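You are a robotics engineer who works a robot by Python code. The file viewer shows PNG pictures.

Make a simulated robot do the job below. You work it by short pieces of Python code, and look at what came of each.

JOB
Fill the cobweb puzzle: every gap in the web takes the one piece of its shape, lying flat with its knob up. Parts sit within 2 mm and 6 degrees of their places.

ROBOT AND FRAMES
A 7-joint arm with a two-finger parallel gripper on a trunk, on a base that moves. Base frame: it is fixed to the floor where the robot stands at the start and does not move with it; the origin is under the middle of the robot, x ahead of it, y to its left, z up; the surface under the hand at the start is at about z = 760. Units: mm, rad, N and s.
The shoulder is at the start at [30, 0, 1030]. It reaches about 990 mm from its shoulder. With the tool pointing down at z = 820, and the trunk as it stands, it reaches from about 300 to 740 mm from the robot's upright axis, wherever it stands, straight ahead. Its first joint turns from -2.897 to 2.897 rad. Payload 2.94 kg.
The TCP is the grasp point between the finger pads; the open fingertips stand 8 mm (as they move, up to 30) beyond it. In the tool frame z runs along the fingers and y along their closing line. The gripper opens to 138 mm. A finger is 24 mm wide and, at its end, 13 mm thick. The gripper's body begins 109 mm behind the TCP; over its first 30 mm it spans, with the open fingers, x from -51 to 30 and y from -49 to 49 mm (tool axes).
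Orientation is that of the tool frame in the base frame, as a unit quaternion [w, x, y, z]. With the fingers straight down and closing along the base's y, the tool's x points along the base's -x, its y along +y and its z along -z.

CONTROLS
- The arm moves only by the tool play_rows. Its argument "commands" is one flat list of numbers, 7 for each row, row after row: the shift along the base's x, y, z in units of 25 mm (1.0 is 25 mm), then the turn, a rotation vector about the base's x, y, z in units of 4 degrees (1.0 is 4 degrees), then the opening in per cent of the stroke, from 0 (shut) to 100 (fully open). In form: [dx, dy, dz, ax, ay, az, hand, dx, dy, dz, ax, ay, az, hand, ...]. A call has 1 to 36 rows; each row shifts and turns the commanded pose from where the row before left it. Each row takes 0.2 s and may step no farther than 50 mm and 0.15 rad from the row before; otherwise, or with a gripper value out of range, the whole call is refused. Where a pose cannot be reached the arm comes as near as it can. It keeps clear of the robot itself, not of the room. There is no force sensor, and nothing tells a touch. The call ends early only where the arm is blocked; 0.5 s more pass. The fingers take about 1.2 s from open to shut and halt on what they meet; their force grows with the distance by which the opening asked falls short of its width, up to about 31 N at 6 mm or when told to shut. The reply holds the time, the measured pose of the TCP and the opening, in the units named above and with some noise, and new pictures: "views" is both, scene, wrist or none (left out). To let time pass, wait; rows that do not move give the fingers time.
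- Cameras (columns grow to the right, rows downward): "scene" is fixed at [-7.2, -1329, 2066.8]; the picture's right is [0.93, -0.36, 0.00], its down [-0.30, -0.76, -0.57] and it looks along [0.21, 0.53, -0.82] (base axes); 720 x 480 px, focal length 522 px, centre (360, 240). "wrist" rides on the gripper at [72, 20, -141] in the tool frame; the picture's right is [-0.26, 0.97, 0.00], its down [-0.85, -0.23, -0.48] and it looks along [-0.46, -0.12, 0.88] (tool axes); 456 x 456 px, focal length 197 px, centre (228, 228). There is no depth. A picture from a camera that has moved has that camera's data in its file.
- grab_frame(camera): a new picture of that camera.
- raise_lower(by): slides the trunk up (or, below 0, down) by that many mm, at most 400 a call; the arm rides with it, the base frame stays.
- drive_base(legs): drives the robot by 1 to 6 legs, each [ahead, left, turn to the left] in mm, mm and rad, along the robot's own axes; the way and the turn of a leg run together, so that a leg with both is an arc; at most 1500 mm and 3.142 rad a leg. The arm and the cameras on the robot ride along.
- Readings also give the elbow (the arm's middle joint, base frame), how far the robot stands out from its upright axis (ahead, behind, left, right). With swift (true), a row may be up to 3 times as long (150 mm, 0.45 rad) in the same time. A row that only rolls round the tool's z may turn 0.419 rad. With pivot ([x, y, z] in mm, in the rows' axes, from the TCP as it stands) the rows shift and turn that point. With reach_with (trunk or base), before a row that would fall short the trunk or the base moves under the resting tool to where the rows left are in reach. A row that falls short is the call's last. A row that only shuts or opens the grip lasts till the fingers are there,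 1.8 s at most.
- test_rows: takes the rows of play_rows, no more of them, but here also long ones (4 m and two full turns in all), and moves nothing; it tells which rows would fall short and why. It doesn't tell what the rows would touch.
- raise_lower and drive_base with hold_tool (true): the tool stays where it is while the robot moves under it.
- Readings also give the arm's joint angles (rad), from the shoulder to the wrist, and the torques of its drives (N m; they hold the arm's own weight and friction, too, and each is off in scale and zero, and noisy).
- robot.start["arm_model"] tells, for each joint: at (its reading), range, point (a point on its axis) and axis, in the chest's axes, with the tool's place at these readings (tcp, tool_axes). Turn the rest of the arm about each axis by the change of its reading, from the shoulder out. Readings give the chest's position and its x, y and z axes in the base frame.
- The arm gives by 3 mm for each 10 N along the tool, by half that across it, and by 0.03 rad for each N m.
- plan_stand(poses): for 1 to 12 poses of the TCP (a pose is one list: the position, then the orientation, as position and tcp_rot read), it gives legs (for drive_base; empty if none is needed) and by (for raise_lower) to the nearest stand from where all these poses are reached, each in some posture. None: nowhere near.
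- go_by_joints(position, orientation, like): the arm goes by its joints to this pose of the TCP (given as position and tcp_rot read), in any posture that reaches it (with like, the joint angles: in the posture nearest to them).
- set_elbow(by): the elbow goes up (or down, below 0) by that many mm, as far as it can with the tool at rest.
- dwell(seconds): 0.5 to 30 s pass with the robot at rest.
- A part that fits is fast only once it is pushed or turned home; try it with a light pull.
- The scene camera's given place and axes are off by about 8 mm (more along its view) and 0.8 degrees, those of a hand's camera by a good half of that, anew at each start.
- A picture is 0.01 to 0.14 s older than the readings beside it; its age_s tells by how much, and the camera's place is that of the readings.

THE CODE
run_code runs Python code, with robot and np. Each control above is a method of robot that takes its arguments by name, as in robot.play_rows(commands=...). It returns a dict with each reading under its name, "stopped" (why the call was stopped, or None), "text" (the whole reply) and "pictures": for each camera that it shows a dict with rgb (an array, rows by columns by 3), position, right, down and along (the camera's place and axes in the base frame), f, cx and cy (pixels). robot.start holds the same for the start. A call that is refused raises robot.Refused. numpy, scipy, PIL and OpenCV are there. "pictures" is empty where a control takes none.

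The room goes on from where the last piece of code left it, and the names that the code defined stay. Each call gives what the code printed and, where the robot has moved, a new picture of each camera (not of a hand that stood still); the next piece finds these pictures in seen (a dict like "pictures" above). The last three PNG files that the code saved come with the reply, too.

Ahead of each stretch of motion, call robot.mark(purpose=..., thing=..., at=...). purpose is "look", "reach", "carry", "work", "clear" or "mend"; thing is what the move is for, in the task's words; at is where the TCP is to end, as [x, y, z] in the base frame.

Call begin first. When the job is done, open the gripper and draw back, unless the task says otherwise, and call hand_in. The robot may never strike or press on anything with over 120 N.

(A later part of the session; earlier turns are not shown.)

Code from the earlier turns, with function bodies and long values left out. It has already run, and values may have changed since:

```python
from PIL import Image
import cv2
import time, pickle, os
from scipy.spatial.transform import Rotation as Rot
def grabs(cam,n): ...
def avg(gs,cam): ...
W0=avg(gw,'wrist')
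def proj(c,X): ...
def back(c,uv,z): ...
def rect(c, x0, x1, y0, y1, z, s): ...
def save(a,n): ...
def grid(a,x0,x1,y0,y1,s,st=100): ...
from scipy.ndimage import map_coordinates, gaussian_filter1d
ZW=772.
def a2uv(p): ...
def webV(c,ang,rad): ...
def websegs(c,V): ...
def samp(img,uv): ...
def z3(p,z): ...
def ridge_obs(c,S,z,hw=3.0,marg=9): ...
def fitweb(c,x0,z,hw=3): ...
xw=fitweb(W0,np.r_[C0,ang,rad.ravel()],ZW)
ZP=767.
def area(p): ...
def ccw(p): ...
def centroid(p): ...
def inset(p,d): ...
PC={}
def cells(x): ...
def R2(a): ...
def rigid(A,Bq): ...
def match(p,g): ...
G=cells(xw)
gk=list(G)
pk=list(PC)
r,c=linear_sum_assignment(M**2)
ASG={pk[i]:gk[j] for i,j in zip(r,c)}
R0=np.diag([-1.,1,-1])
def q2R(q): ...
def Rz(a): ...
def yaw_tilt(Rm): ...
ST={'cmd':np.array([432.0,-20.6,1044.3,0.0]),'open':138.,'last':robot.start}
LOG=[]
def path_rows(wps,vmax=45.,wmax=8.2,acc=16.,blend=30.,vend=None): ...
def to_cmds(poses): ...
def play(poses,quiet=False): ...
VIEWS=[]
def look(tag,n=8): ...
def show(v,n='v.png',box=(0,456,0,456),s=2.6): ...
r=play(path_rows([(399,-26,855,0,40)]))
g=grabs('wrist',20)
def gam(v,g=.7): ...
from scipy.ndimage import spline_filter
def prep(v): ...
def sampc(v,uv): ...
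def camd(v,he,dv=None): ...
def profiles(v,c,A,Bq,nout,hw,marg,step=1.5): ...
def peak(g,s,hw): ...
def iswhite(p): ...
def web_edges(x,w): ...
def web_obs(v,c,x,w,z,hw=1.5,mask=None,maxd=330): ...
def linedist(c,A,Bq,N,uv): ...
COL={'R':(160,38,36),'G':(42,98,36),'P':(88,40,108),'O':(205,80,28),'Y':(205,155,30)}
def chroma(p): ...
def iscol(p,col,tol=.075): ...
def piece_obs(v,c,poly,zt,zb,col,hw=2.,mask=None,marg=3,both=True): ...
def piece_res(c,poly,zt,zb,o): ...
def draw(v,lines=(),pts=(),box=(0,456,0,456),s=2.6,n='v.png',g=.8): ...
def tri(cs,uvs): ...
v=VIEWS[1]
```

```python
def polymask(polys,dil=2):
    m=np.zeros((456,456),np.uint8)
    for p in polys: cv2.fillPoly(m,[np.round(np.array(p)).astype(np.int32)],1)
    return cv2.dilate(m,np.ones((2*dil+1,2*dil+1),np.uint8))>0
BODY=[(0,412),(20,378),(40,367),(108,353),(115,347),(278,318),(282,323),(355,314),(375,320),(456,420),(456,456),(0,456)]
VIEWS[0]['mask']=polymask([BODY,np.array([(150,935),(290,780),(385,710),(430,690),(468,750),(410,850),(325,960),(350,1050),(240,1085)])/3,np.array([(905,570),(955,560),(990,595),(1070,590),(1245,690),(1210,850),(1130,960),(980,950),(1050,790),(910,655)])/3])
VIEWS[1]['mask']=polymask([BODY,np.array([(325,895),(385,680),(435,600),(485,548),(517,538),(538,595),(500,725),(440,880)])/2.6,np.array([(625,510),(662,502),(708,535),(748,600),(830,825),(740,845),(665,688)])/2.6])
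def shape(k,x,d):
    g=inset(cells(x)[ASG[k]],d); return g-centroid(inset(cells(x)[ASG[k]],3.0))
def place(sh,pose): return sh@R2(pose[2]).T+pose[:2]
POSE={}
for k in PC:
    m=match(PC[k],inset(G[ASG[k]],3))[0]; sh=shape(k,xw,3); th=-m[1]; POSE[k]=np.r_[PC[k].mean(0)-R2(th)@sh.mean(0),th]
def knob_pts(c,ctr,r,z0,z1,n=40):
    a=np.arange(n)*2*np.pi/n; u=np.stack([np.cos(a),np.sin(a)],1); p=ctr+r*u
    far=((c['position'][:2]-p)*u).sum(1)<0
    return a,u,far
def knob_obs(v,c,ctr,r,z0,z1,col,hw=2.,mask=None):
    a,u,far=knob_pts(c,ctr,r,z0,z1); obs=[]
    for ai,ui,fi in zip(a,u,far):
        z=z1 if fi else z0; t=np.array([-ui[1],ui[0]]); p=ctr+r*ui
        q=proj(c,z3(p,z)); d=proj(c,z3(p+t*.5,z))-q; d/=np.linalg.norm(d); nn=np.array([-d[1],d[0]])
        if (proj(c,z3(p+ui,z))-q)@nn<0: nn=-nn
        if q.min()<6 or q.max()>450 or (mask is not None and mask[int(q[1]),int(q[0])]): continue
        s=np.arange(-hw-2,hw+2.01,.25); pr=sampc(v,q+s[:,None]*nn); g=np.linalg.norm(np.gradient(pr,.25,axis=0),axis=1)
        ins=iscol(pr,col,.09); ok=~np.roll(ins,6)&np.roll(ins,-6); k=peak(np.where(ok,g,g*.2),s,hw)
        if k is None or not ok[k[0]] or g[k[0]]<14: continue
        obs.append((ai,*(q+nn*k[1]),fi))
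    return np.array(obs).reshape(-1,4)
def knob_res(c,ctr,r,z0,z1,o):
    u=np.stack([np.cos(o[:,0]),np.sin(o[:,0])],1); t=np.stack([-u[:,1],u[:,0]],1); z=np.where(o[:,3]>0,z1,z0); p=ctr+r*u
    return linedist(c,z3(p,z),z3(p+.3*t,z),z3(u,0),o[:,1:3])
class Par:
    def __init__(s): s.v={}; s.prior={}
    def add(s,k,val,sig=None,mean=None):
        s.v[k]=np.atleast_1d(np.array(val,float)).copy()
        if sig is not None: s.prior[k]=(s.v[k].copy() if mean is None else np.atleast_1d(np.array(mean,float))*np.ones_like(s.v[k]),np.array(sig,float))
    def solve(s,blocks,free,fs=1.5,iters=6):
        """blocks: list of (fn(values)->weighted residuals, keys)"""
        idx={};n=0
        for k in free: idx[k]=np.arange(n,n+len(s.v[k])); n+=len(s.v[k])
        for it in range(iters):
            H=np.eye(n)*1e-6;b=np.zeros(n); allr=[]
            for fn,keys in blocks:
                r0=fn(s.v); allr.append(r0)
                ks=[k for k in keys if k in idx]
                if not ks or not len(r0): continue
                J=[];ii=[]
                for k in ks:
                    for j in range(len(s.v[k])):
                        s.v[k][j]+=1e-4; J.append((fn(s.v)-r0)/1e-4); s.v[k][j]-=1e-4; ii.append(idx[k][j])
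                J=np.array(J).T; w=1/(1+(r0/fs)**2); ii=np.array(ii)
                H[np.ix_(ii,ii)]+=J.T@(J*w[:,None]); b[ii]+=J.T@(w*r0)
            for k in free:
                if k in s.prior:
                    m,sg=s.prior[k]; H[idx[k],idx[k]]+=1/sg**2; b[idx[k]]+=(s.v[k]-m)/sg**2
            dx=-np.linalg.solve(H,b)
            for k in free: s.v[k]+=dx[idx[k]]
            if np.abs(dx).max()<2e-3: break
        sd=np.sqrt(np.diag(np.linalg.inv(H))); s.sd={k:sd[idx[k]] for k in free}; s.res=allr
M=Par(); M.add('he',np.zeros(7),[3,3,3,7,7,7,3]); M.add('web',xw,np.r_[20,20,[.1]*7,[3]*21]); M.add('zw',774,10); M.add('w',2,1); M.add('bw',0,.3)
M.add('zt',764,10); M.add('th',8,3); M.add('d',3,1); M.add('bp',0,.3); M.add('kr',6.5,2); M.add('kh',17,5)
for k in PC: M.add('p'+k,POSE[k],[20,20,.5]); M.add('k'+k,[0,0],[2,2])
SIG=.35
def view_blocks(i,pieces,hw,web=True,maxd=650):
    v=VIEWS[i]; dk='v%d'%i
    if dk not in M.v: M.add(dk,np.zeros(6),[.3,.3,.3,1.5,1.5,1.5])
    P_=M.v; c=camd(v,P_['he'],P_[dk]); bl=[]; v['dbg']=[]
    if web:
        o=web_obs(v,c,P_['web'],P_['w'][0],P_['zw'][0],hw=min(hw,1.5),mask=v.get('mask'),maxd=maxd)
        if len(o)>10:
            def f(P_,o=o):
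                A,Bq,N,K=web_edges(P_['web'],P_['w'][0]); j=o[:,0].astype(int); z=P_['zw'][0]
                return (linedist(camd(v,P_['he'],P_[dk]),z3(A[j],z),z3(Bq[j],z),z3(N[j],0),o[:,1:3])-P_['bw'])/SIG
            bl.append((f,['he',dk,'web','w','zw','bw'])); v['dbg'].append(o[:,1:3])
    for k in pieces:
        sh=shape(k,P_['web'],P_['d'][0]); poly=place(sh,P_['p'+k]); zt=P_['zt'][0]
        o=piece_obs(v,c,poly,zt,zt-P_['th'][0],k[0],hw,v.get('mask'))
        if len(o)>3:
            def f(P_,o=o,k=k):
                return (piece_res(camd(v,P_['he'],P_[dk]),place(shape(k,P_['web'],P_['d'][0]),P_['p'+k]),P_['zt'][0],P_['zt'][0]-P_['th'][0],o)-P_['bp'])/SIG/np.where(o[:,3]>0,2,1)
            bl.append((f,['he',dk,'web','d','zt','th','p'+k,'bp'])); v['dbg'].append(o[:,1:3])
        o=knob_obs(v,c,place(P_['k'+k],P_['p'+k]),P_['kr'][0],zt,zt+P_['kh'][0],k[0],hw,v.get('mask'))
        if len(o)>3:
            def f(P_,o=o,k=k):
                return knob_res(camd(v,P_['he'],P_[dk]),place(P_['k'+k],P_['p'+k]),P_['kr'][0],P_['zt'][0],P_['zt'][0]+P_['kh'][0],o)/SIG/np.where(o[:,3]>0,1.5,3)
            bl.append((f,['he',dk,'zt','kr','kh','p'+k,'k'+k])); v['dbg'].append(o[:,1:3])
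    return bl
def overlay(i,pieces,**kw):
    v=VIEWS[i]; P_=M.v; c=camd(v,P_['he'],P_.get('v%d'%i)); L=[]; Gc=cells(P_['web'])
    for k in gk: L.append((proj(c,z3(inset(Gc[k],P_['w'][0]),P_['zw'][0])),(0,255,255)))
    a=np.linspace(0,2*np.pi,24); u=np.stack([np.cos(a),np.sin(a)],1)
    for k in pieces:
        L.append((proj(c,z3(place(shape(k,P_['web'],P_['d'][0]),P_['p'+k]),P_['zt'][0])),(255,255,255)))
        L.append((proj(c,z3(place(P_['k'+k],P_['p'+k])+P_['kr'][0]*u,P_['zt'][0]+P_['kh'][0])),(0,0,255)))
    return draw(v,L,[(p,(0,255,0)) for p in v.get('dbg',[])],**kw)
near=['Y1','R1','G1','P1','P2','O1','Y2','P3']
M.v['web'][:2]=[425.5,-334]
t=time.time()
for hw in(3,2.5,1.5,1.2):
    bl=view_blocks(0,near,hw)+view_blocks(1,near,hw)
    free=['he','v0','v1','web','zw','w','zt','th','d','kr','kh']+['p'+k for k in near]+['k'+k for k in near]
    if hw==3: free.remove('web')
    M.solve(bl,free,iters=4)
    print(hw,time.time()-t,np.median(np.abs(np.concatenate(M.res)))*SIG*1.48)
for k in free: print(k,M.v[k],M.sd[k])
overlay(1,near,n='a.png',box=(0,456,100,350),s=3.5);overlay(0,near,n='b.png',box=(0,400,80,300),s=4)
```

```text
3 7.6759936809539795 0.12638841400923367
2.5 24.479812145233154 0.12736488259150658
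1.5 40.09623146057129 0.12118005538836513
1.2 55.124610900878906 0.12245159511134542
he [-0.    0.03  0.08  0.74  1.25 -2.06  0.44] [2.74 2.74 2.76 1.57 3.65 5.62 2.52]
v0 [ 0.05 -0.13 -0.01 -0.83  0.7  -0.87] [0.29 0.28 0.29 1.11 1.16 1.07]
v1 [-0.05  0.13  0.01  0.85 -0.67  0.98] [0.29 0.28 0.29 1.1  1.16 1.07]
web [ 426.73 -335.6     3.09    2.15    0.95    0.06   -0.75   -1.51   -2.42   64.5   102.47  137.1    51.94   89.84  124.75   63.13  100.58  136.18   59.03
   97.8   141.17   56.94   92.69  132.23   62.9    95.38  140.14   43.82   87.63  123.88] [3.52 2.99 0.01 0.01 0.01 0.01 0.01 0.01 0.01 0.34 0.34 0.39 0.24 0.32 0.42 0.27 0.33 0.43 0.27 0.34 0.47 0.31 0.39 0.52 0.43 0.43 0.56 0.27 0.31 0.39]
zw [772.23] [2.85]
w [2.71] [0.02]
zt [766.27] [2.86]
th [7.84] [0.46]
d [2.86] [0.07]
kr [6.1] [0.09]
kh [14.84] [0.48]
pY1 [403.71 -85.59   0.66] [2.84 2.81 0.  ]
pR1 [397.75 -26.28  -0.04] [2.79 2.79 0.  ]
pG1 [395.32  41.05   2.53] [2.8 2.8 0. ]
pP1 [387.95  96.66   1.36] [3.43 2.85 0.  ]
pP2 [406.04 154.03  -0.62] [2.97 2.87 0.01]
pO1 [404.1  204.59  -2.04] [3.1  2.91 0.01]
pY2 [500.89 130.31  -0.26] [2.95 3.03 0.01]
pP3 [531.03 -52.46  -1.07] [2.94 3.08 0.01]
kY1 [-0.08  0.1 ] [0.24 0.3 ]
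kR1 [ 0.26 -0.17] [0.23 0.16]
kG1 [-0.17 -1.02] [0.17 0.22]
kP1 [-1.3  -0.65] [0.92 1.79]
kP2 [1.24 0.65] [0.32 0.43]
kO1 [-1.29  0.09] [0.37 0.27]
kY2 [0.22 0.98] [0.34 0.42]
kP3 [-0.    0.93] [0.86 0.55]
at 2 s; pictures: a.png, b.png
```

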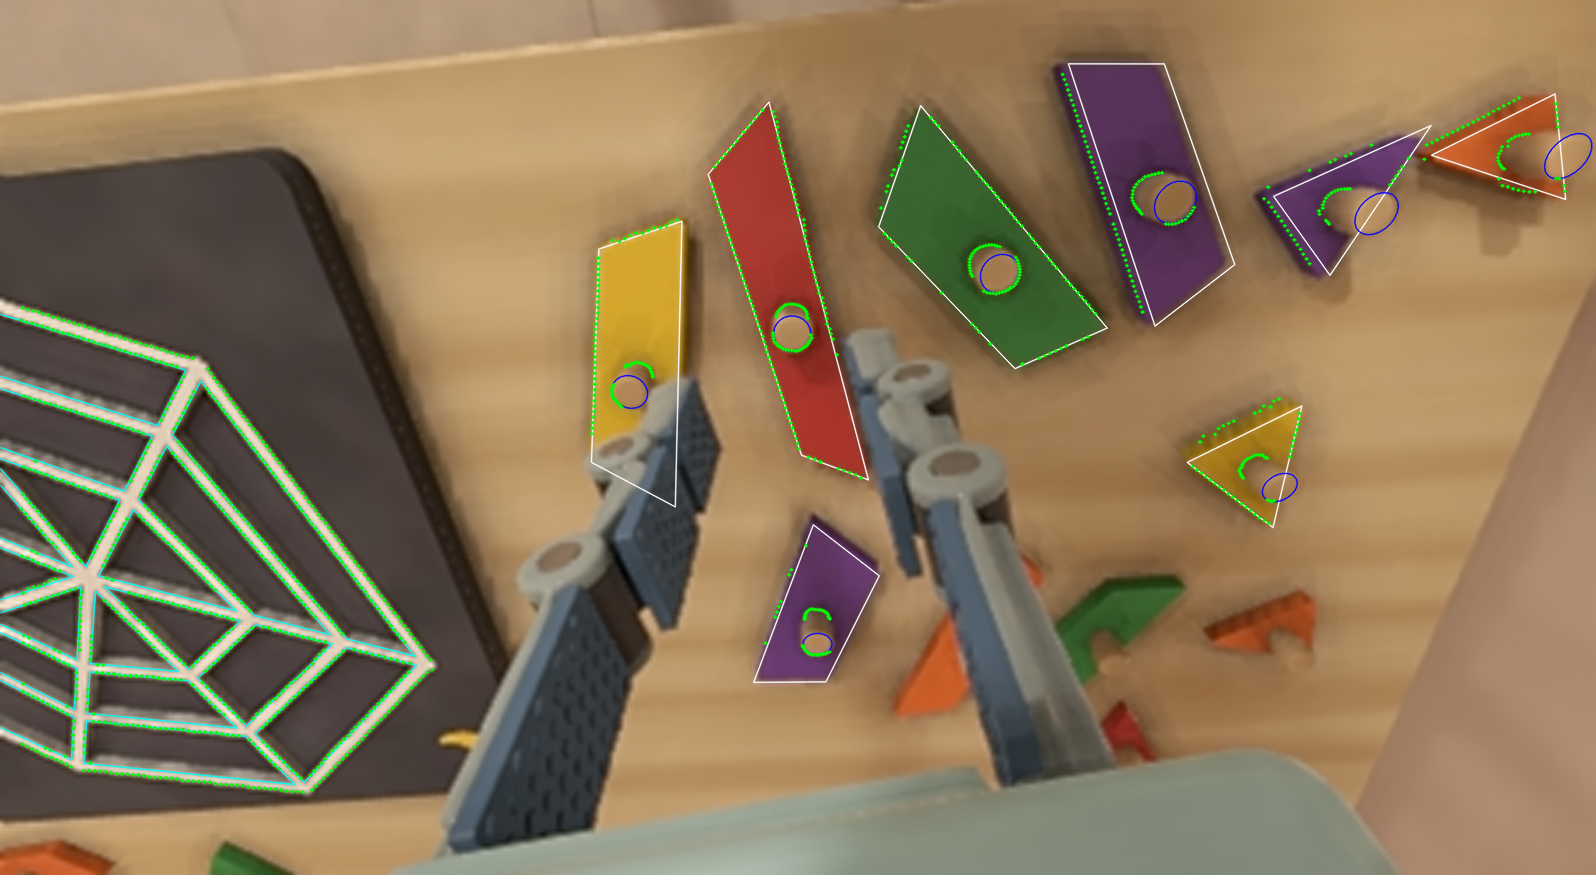

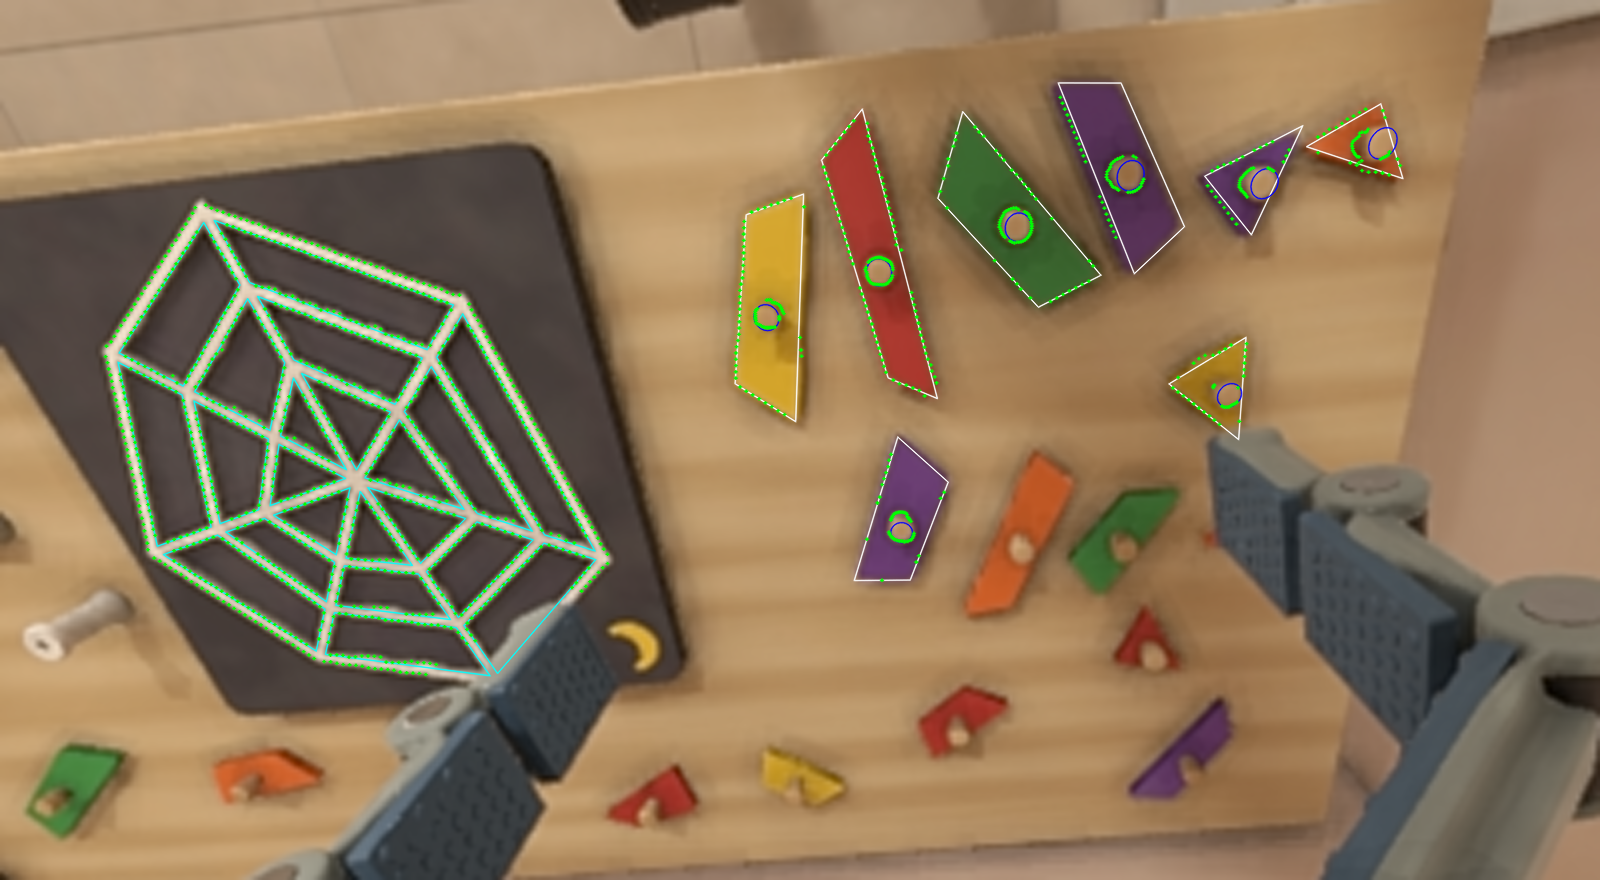

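```python
CM=np.array([72.3,20.2,-141.4]); CR=np.array([[-0.261,0.9654,0],[-0.8502,-0.2298,-0.4737],[-0.4572,-0.1236,0.8808]])
toolcam=dict(position=CM,right=CR[0],down=CR[1],along=CR[2],f=196.7,cx=228,cy=228)
for z in(15,20,24,28,32):
    print('open40',z,[back(toolcam,np.array(u)/8+[155,120],z)[:2] for u in[(345,705),(408,868),(683,612)]])
for z in(0,4,8,12):
    print('open138',z,[back(toolcam,np.array(u)/3,z)[:2] for u in[(430,692),(467,752),(907,572),(912,655)]])
show(gam(VIEWS[0]),'a.png',(100,170,215,295),12); show(gam(VIEWS[0]),'b.png',(290,360,175,255),12); show(gam(VIEWS[1]),'c.png',(175,270,185,265),12)
```

```text
open40 15 [array([ 16.44, -21.4 ]), array([ -4.19, -21.08]), array([17.13, 15.94])]
open40 20 [array([ 14.66, -22.73]), array([ -6.63, -22.4 ]), array([15.37, 15.8 ])]
open40 24 [array([ 13.23, -23.79]), array([ -8.59, -23.46]), array([13.95, 15.69])]
open40 28 [array([ 11.8 , -24.86]), array([-10.55, -24.51]), array([12.54, 15.58])]
open40 32 [array([ 10.37, -25.92]), array([-12.5 , -25.57]), array([11.13, 15.48])]
open138 0 [array([ 14.67, -67.49]), array([ -6.29, -66.24]), array([14.84, 61.69]), array([-8.44, 60.97])]
open138 4 [array([ 13.04, -69.97]), array([ -8.51, -68.69]), array([13.21, 62.87]), array([-10.73,  62.13])]
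open138 8 [array([ 11.41, -72.45]), array([-10.73, -71.13]), array([11.59, 64.04]), array([-13.01,  63.28])]
open138 12 [array([  9.78, -74.93]), array([-12.96, -73.58]), array([ 9.96, 65.21]), array([-15.3 ,  64.43])]
at 2 s; pictures: a.png, b.png, c.png
```

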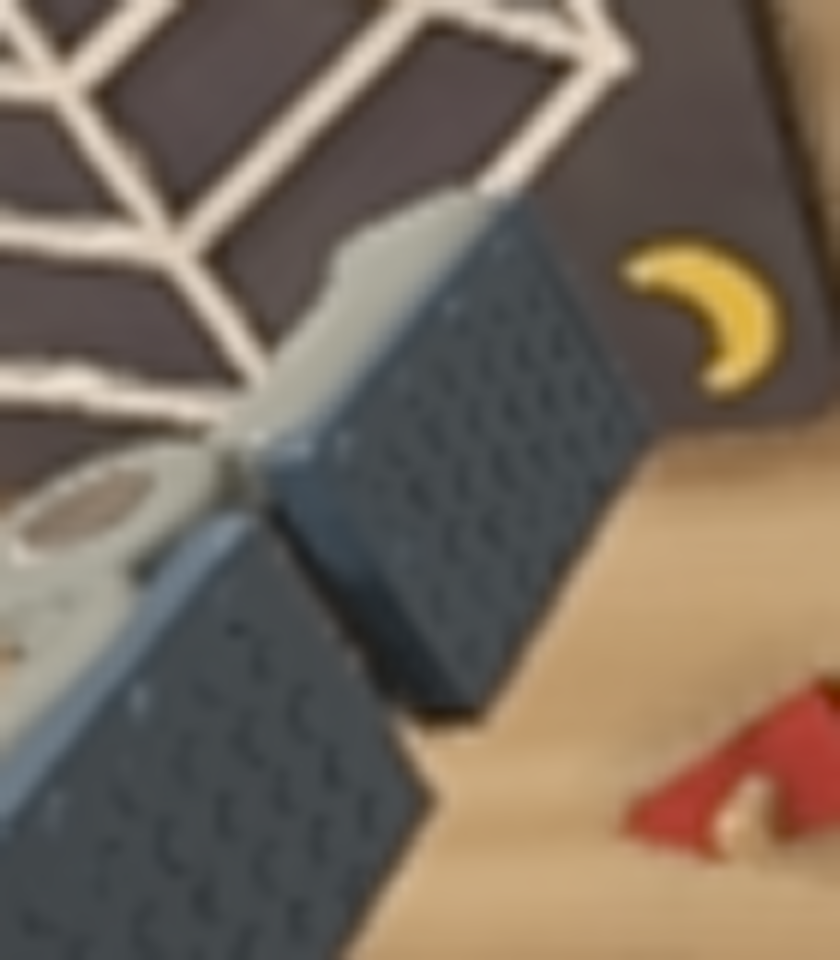

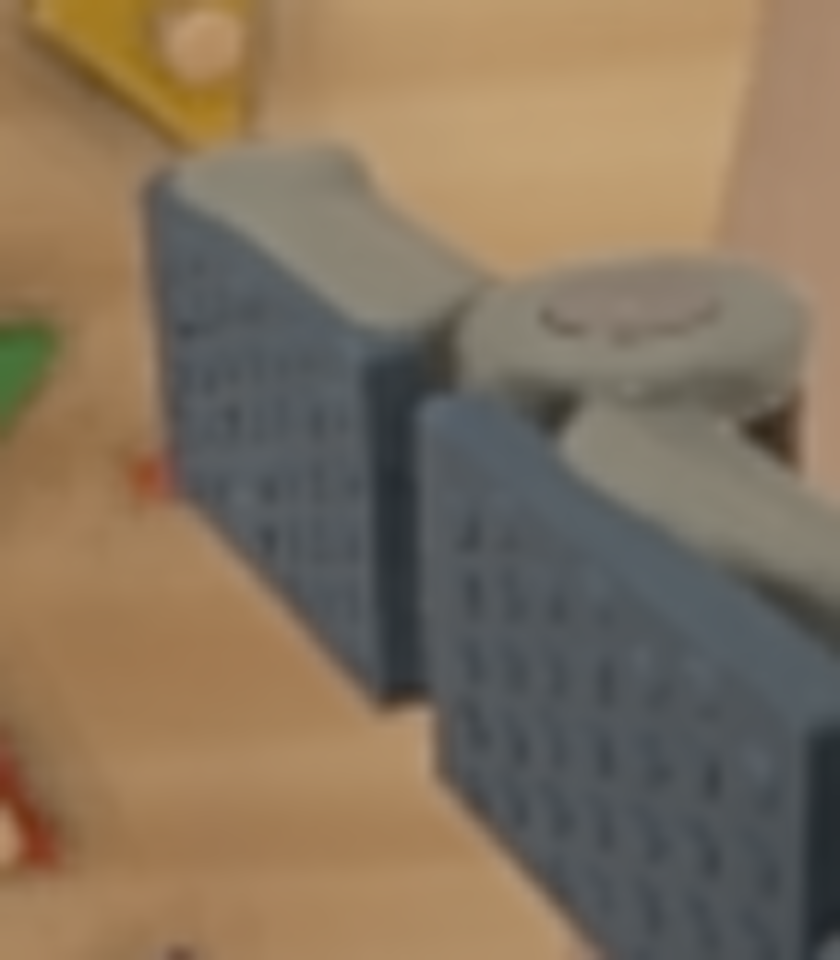

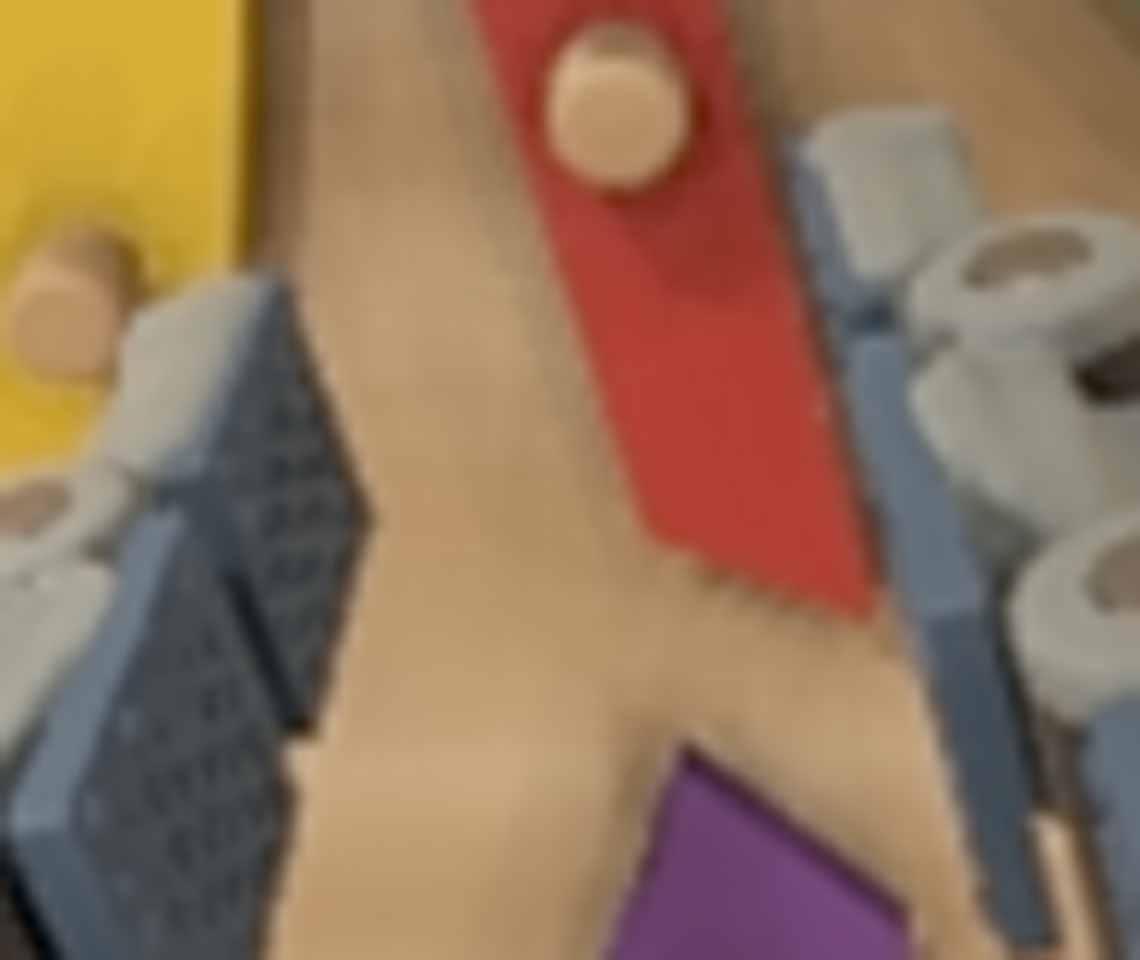

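```python
a15=np.radians(15); tl=np.arcsin(.475)
CR=np.array([[-np.sin(a15),np.cos(a15),0],[-np.cos(tl)*np.cos(a15),-np.cos(tl)*np.sin(a15),-np.sin(tl)],[-np.sin(tl)*np.cos(a15),-np.sin(tl)*np.sin(a15),np.cos(tl)]])
CM=np.array([72.3,20.2,-141.4]); print(CR)
toolcam=dict(position=CM,right=CR[0],down=CR[1],along=CR[2],f=196.7,cx=228,cy=228,rgb=None)
FO=[(1,-1,137.9,0,(100+520/12,215+192/12)),(-1,-1,137.9,0,(100+660/12,215+428/12)),(1,1,137.9,0,(290+145/12,175+182/12)),(-1,1,137.9,0,(290+178/12,175+492/12)),
    (1,-1,40.2,1,(175+283/12,185+272/12)),(-1,-1,40.2,1,(175+375/12,185+520/12)),(1,1,40.2,1,(175+783/12,185+155/12))]
M.add('fw',11.5,.7); M.add('fz',[8,28.5],[.7,1.5])
def ffing(P_):
    c=camd(toolcam,P_['he']); return np.concatenate([(proj(c,[sx*P_['fw'][0],sy*o/2,P_['fz'][iz]])-u)/.6 for sx,sy,o,iz,u in FO])
FB=[(ffing,['he','fw','fz'])]
def iscol(p,col,tol=.075):
    ch=chroma(p); d=np.linalg.norm(ch-chroma(COL[col]),axis=-1)
    return d<(tol if col!='P' else .085)
COL['P']=(76,36,82)
_cells=cells; _cc={}
def cells(x):
    key=x.tobytes()
    if key not in _cc:
        if len(_cc)>500: _cc.clear()
        _cc[key]=_cells(x)
    return _cc[key]
_we=web_edges; _wc={}
def web_edges(x,w):
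    key=(x.tobytes(),w)
    if key not in _wc:
        if len(_wc)>500: _wc.clear()
        _wc[key]=_we(x,w)
    return _wc[key]
t=time.time()
free=['he','v0','v1','web','zw','w','zt','th','d','kr','kh','fw','fz','bw','bp']+['p'+k for k in near]+['k'+k for k in near]
for hw in(2,1.2):
    bl=view_blocks(0,near,hw)+view_blocks(1,near,hw)+FB
    M.solve(bl,free,iters=6)
    print(hw,time.time()-t,np.median(np.abs(np.concatenate(M.res)))*SIG*1.48)
print(M.res[-1])
for k in free: print(k,M.v[k],M.sd[k])
overlay(1,near,n='a.png',box=(0,456,100,350),s=3.5);
```

```text
[[-0.26  0.97  0.  ]
 [-0.85 -0.23 -0.47]
 [-0.46 -0.12  0.88]]
2 10.079144716262817 0.11689267154236364
1.2 20.83513903617859 0.1110285131776136
[-0.16 -1.14 -0.91  0.44  0.19  0.67 -0.46 -0.3   0.57  0.45  0.38  0.29  0.65 -1.07]
he [ 4.31 -0.94 -2.03 -0.63 -1.25  1.81 -0.79] [0.49 0.46 0.91 1.53 2.42 3.15 2.45]
v0 [ 0.05 -0.08 -0.02 -1.12  0.75 -0.94] [0.28 0.27 0.29 1.09 1.15 1.07]
v1 [-0.05  0.07  0.02  0.88 -0.73  1.  ] [0.28 0.27 0.29 1.09 1.15 1.07]
web [ 424.72 -331.83    3.08    2.14    0.94    0.05   -0.76   -1.51   -2.42   64.37  102.15  137.2    51.93   90.01  124.91   63.18  100.67  136.33   59.18
   97.99  141.46   57.35   92.95  132.61   62.98   95.49  140.57   43.8    87.81  123.96] [1.28 1.04 0.   0.   0.   0.   0.   0.   0.   0.33 0.31 0.38 0.23 0.31 0.4  0.26 0.32 0.41 0.27 0.33 0.46 0.31 0.37 0.5  0.41 0.4  0.53 0.27 0.29 0.37]
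zw [774.08] [1.15]
w [2.1] [0.07]
zt [767.53] [1.17]
th [9.36] [0.41]
d [2.8] [0.13]
kr [5.98] [0.08]
kh [14.99] [0.46]
fw [11.38] [0.23]
fz [ 8.11 28.4 ] [0.64 0.97]
bw [0.32] [0.03]
bp [-0.02] [0.07]
pY1 [403.1  -81.64   0.67] [0.59 0.5  0.  ]
pR1 [397.41 -22.17  -0.03] [0.54 0.43 0.  ]
pG1 [395.23  45.26   2.53] [0.59 0.46 0.  ]
pP1 [387.37  98.8    1.36] [0.7  0.55 0.  ]
pP2 [407.7  156.55  -0.66] [0.87 0.7  0.01]
pO1 [405.21 209.15  -2.03] [1.04 0.83 0.01]
pY2 [501.6  134.37  -0.25] [0.91 0.77 0.01]
pP3 [530.51 -48.24  -1.05] [0.78 0.66 0.01]
kY1 [-0.25  0.1 ] [0.24 0.3 ]
kR1 [ 0.22 -0.17] [0.23 0.17]
kG1 [-0.1  -1.09] [0.17 0.22]
kP1 [ 0.75 -0.4 ] [0.24 0.2 ]
kP2 [-0.96  1.31] [0.33 0.38]
kO1 [-0.81 -0.18] [0.37 0.27]
kY2 [0.07 0.8 ] [0.34 0.42]
kP3 [0.95 0.58] [0.34 0.32]
at 2 s; pictures: a.png
```

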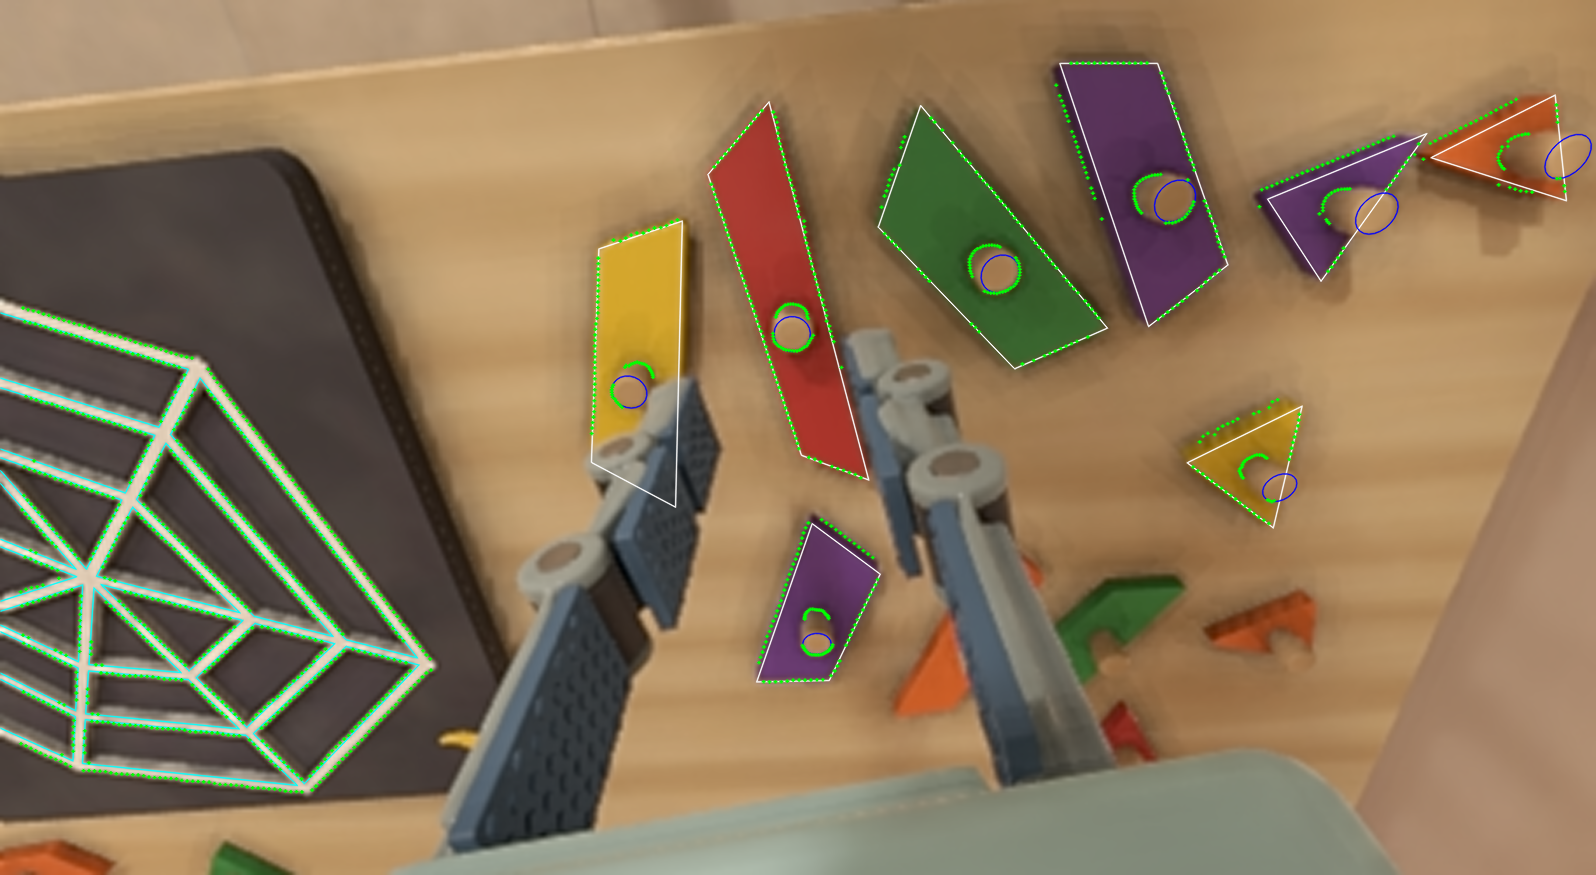

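```python
def tcp_of(v,i=None):
    """tool pose from the camera's data"""
    c=camd(v,np.zeros(7),M.v.get('v%d'%i) if i is not None else None); Mc=np.stack([c['right'],c['down'],c['along']],1); Rt=Mc@CR; return c['position']-Rt@CM,Rt
robot.mark(purpose='reach',thing='long red puzzle piece',at=[397.3,-22.4,801])
rows=list(path_rows([(397.3,-22.4,825,0,26),(397.3,-22.4,801,0,24)],vend=8))
rows+=[np.array([397.3,-22.4,801,0,0.])]
r=play(rows)
v=look('held R1',12); p,Rt=tcp_of(v); print(p,np.degrees(yaw_tilt(Rt)[0]),np.degrees(yaw_tilt(Rt)[1]),r['joint torques'])
show(gam(v),'a.png',(155,295,120,290),8)
```

```text
t=3.8 rows 6 cmd [397.3 -22.4 801.    0. ] err [ 0.1  0.3 -0.2] yawerr 0.00 tilt [0.   0.23] open 12.7
[397.85 -21.83 800.63] -0.21922141605567 [-0.06  0.23 -0.  ] [-0.13, -11.08, -1.04, -5.83, -0.03, 0.04, 0.1]
at 4 s; pictures: scene, wrist, a.png
```

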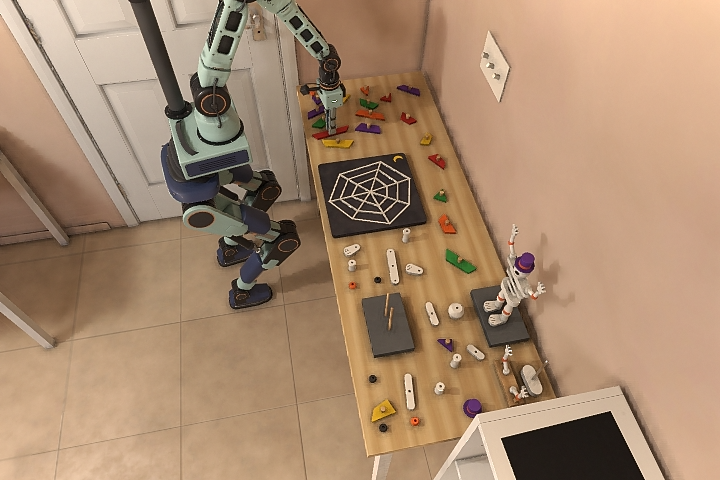

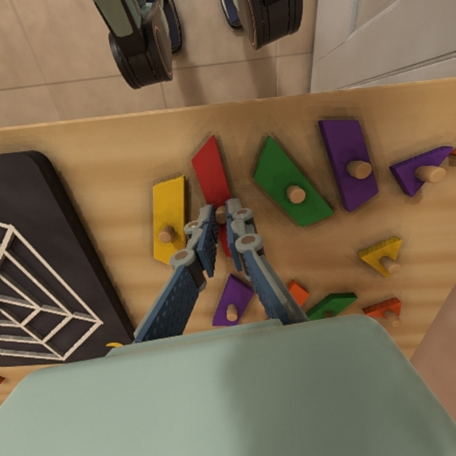

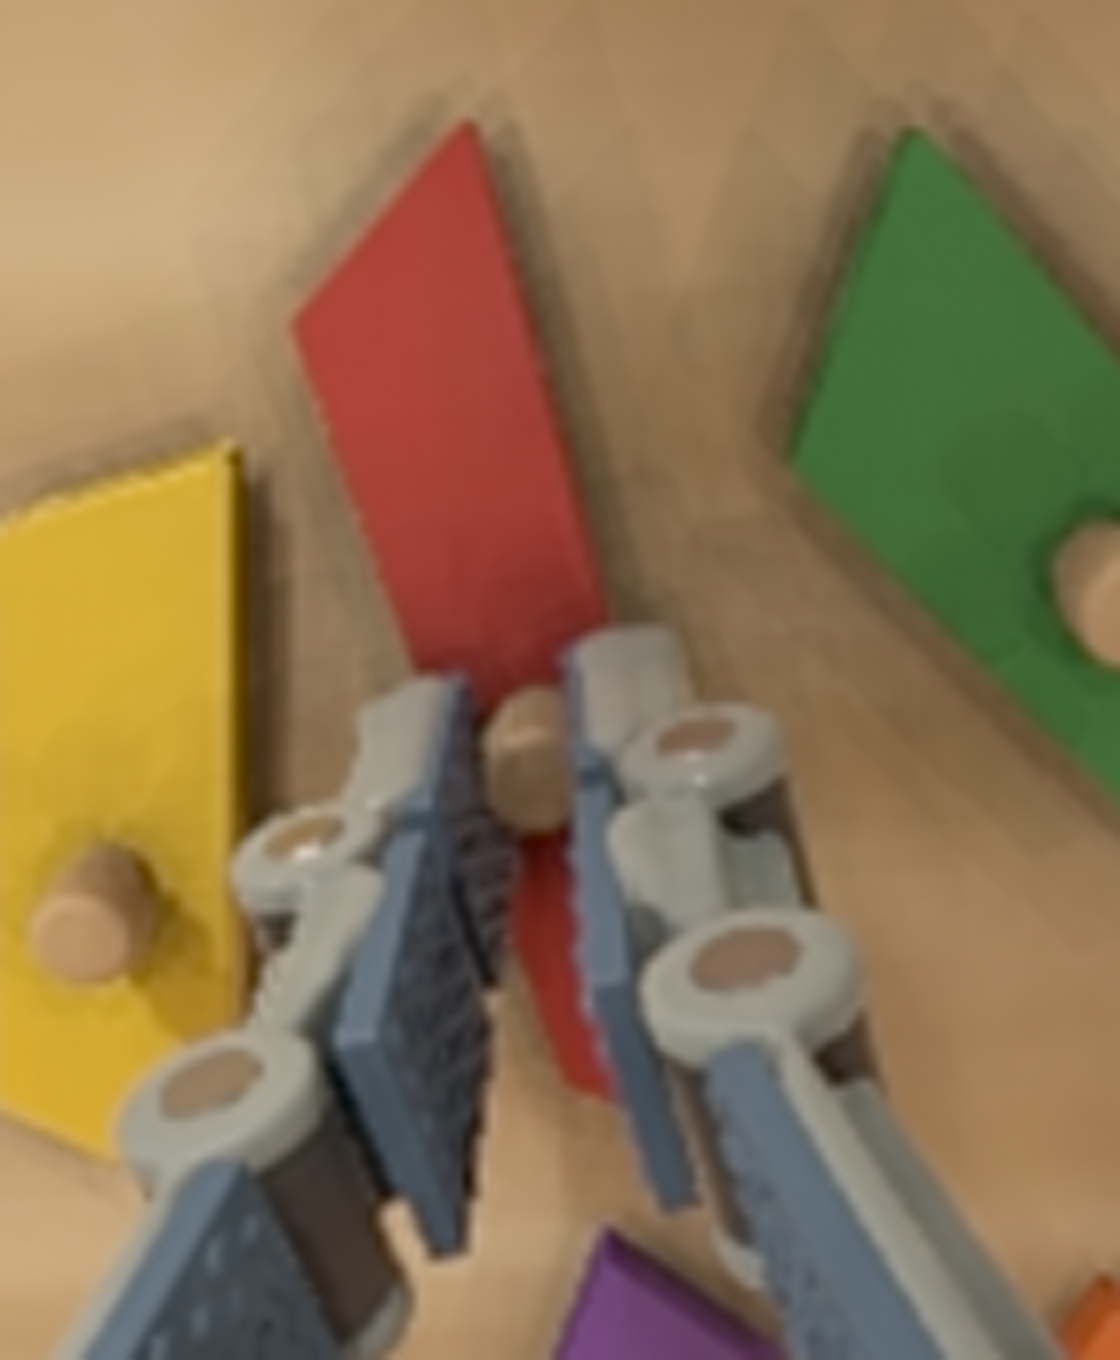

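```python
A8=lambda p:np.array(p)/8+[155,120]
MCL=polymask([BODY,np.r_[A8([(50,1360),(140,1200),(118,1130),(150,1070),(240,1025),(268,950),(232,900),(240,850),(340,795),(360,712),(420,675),(462,668),(490,730),(522,860),(500,985),(465,1255),(430,1260),(400,1215),(412,1300),(370,1360)]),[(186,335),(128,346),(135,330)]],
  np.r_[A8([(557,652),(600,625),(670,622),(695,700),(770,705),(792,780),(815,910),(855,940),(878,1080),(1055,1360)]),[(312,322),(268,322)],A8([(800,1360),(720,1260),(665,1215),(615,1100),(570,920)])]],dil=2)
VIEWS[2]['mask']=MCL
t=time.time()
n2=[k for k in near if k!='R1']
for hw in(2,1.2):
    bl=view_blocks(0,near,hw)+view_blocks(1,near,hw)+view_blocks(2,n2,hw)+FB
    M.solve(bl,free+['v2'],iters=6)
    print(hw,time.time()-t,np.median(np.abs(np.concatenate(M.res)))*SIG*1.48)
for k in free+['v2']: print(k,M.v[k],M.sd[k])
handcam=dict(position=R0@CM,right=R0@CR[0],down=R0@CR[1],along=R0@CR[2],f=196.7,cx=228,cy=228,rgb=None)
def pframe(c,q):
    """camera c in the frame of a piece with pose q=(x,y,theta,z_top,tilt_x,tilt_y)"""
    Rp=Rot.from_rotvec([q[4],q[5],0]).as_matrix()@Rz(q[2]); o=np.array([q[0],q[1],q[3]])
    d=dict(c); d['position']=Rp.T@(c['position']-o)
    for k in('right','down','along'): d[k]=Rp.T@c[k]
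    return d
def fit_piece(v,c,k,q0,sig,hws=(3,1.5,1.2),both=True,knob=True,gap=None):
    P_=M.v; sh=shape(k,P_['web'],P_['d'][0]); th=P_['th'][0]; q=np.array(q0,float); sig=np.array(sig,float)
    for hw in hws:
        cp=pframe(c,q); o=piece_obs(v,cp,sh,0,-th,k[0],hw,v.get('mask'),both=both)
        ok=knob_obs(v,cp,P_['k'+k],P_['kr'][0],0,P_['kh'][0],k[0],hw,v.get('mask')) if knob else np.zeros((0,4))
        def f(q):
            cp=pframe(c,q); r=[(piece_res(cp,sh,0,-th,o)-P_['bp'])/SIG/np.where(o[:,3]>0,3,1)] if len(o) else []
            if len(ok): r.append(knob_res(cp,P_['k'+k],P_['kr'][0],0,P_['kh'][0],ok)/SIG/np.where(ok[:,3]>0,2,4))
            return np.concatenate(r) if r else np.zeros(0)
        S=Par(); S.add('q',q,sig,q0); S.solve([(lambda P:f(P['q']),['q'])],['q'],iters=8); q=S.v['q']
    r=piece_res(pframe(c,q),sh,0,-th,o) if len(o) else np.zeros(0)
    info=' '.join('%d%s:%d(%+.2f)'%(j,'b' if o[o[:,0]==j,3][0] else 't',(o[:,0]==j).sum(),np.median(r[o[:,0]==j])) for j in range(len(sh)) if (o[:,0]==j).any())
    cp=pframe(c,q); a=np.linspace(0,2*np.pi,24); u=np.stack([np.cos(a),np.sin(a)],1)
    v['pl']=[(proj(cp,z3(sh,0)),(255,255,255)),(proj(cp,z3(P_['k'+k]+P_['kr'][0]*u,P_['kh'][0])),(0,0,255))]; v['pp']=[(o[:,1:3],(0,255,0)),(ok[:,1:3],(0,255,255))]
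    return q,S.sd['q'],info
def qs(q): return '[%.2f %.2f | %.2f deg | z %.2f | tilt %.2f %.2f]'%(q[0],q[1],np.degrees(q[2]),q[3],np.degrees(q[4]),np.degrees(q[5]))
v=VIEWS[2]; p,Rt=tcp_of(v,2); yw,tl_=yaw_tilt(Rt); print('tcp',p,np.degrees(yw),np.degrees(tl_))
q0=np.r_[R2(-yw)@(M.v['pR1'][:2]-p[:2]),M.v['pR1'][2]-yw,M.v['zt'][0]-p[2],0,0]; print(qs(q0))
qh,sd,info=fit_piece(v,camd(handcam,M.v['he']),'R1',q0,[2,2,.05,.7,.008,.015]); print(qs(qh),qs(sd),info)
draw(v,v['pl'],v['pp'],(155,295,120,290),7,'a.png');
```

```text
2 15.472529411315918 0.11139929699121609
1.2 27.41528296470642 0.1090944250259016
he [ 4.04 -0.68 -2.09  0.84  0.15  2.09 -0.55] [0.45 0.43 0.89 1.2  2.19 3.13 2.23]
v0 [ 0.12 -0.07  0.06 -1.18  0.39 -1.19] [0.28 0.26 0.29 0.93 1.06 0.88]
v1 [-0.21  0.52 -0.37  0.06 -1.19  0.96] [0.21 0.2  0.19 0.88 0.94 0.88]
web [ 424.78 -331.82    3.08    2.14    0.94    0.05   -0.76   -1.51   -2.42   64.44  102.29  137.34   51.94   89.97  124.96   63.22  100.74  136.41   59.24
   98.06  141.55   57.22   92.99  132.47   63.     95.33  140.42   43.74   87.87  124.04] [1.23 0.89 0.   0.   0.   0.   0.   0.   0.   0.31 0.26 0.32 0.2  0.27 0.35 0.21 0.27 0.35 0.21 0.28 0.39 0.28 0.32 0.44 0.4  0.36 0.47 0.26 0.25 0.31]
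zw [773.24] [1.]
w [2.21] [0.05]
zt [766.49] [1.02]
th [9.51] [0.28]
d [2.74] [0.1]
kr [5.95] [0.07]
kh [15.43] [0.28]
fw [11.37] [0.23]
fz [ 8.11 28.44] [0.64 0.97]
bw [0.28] [0.03]
bp [-0.01] [0.06]
pY1 [403.24 -81.4    0.67] [0.51 0.42 0.  ]
pR1 [397.36 -21.85  -0.04] [0.46 0.36 0.  ]
pG1 [395.25  45.81   2.53] [0.52 0.38 0.  ]
pP1 [387.44  99.45   1.36] [0.63 0.46 0.  ]
pP2 [407.86 157.39  -0.67] [0.81 0.57 0.  ]
pO1 [405.35 210.38  -2.04] [0.98 0.69 0.01]
pY2 [501.9  135.28  -0.25] [0.83 0.67 0.  ]
pP3 [530.85 -47.95  -1.05] [0.67 0.6  0.  ]
kY1 [-0.05 -0.27] [0.16 0.21]
kR1 [ 0.27 -0.2 ] [0.21 0.16]
kG1 [-0.16 -0.94] [0.12 0.16]
kP1 [ 0.69 -0.4 ] [0.18 0.16]
kP2 [-0.99  1.23] [0.28 0.28]
kO1 [-0.69 -0.16] [0.36 0.27]
kY2 [0.26 0.77] [0.26 0.31]
kP3 [0.95 0.56] [0.28 0.25]
v2 [ 0.09 -0.46  0.31  0.98  0.88  0.28] [0.23 0.22 0.24 0.91 0.97 0.88]
tcp [397.82 -22.13 800.85] -0.20324613150872373 [-0.    0.28 -0.  ]
[-0.45 0.27 | -1.81 deg | z -34.36 | tilt 0.00 0.00]
[-0.07 -0.66 | -1.91 deg | z -35.00 | tilt -0.29 -0.69] [0.12 0.13 | 0.15 deg | z 0.49 | tilt 0.45 0.54] 0t:1(-0.07) 1b:40(-0.48) 2t:17(-0.01) 3t:35(-0.07)
at 4 s; pictures: a.png
```

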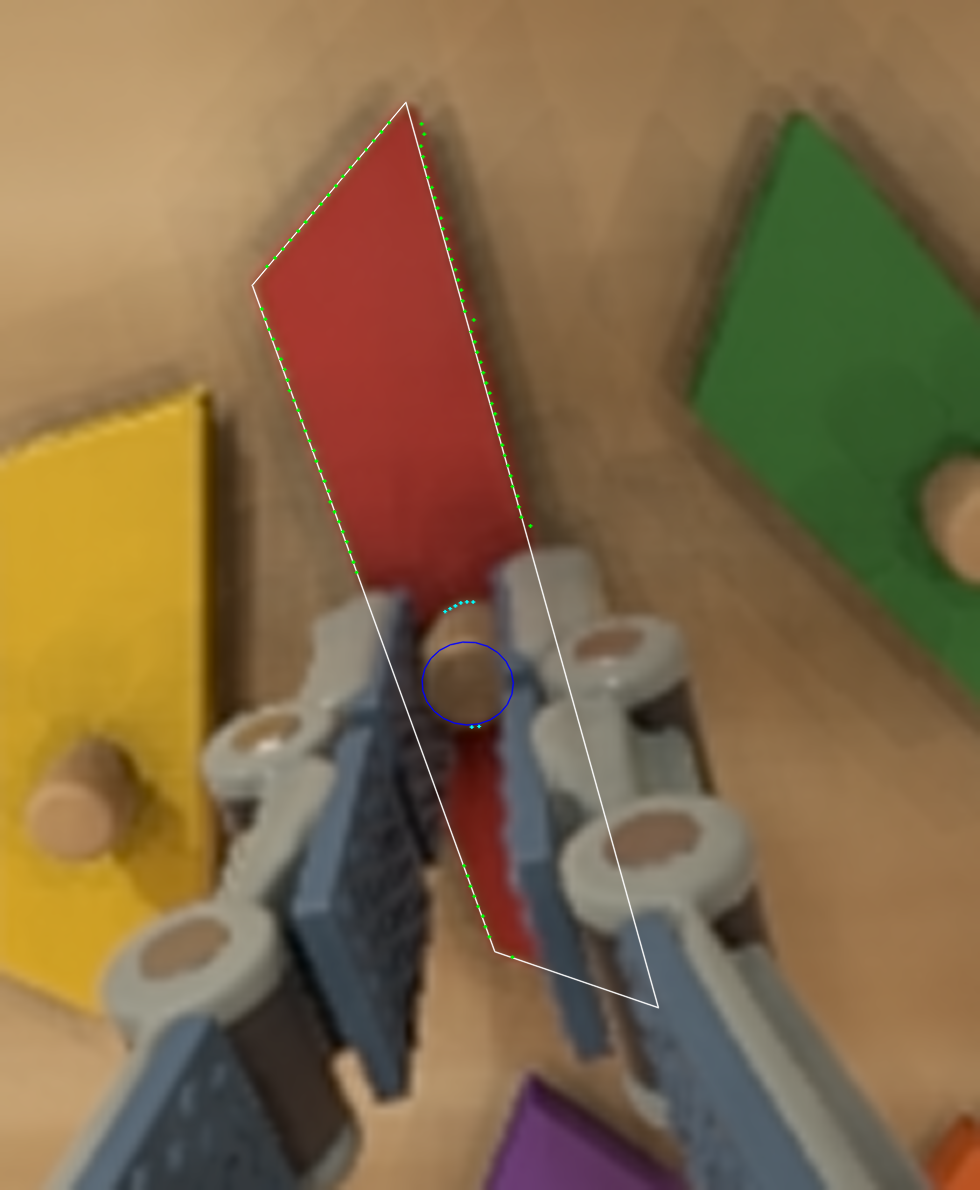

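```python
def gapc(k): return centroid(inset(cells(M.v['web'])[ASG[k]],3.0))
def wrap(a): return (a+180)%360-180
def place_target(k,qh,near_yaw):
    yaw=near_yaw+wrap(-np.degrees(qh[2])-near_yaw)
    return gapc(k)-R2(np.radians(yaw))@qh[:2],yaw
xy,yaw=place_target('R1',qh,0); print(xy,yaw)
robot.mark(purpose='carry',thing='long red puzzle piece',at=[*xy,812])
c0=ST['cmd']
r=play(path_rows([(c0[0],c0[1],848,c0[3],0),(*xy,848,yaw,0),(*xy,823,yaw,0)],vend=10))
v=look('over R1',12); v['mask']=MCL; i=len(VIEWS)-1
show(gam(v),'a.png',(40,340,90,330),4.5)
```

```text
[ 429.43 -237.59] 1.9069984993091964
t=6.3 rows 10 cmd [ 429.43 -237.59  823.      1.91] err [ 0.87 -0.91 -0.1 ] yawerr 0.16 tilt [0.11 0.12] open 12.7
at 6 s; pictures: scene, wrist, a.png
```

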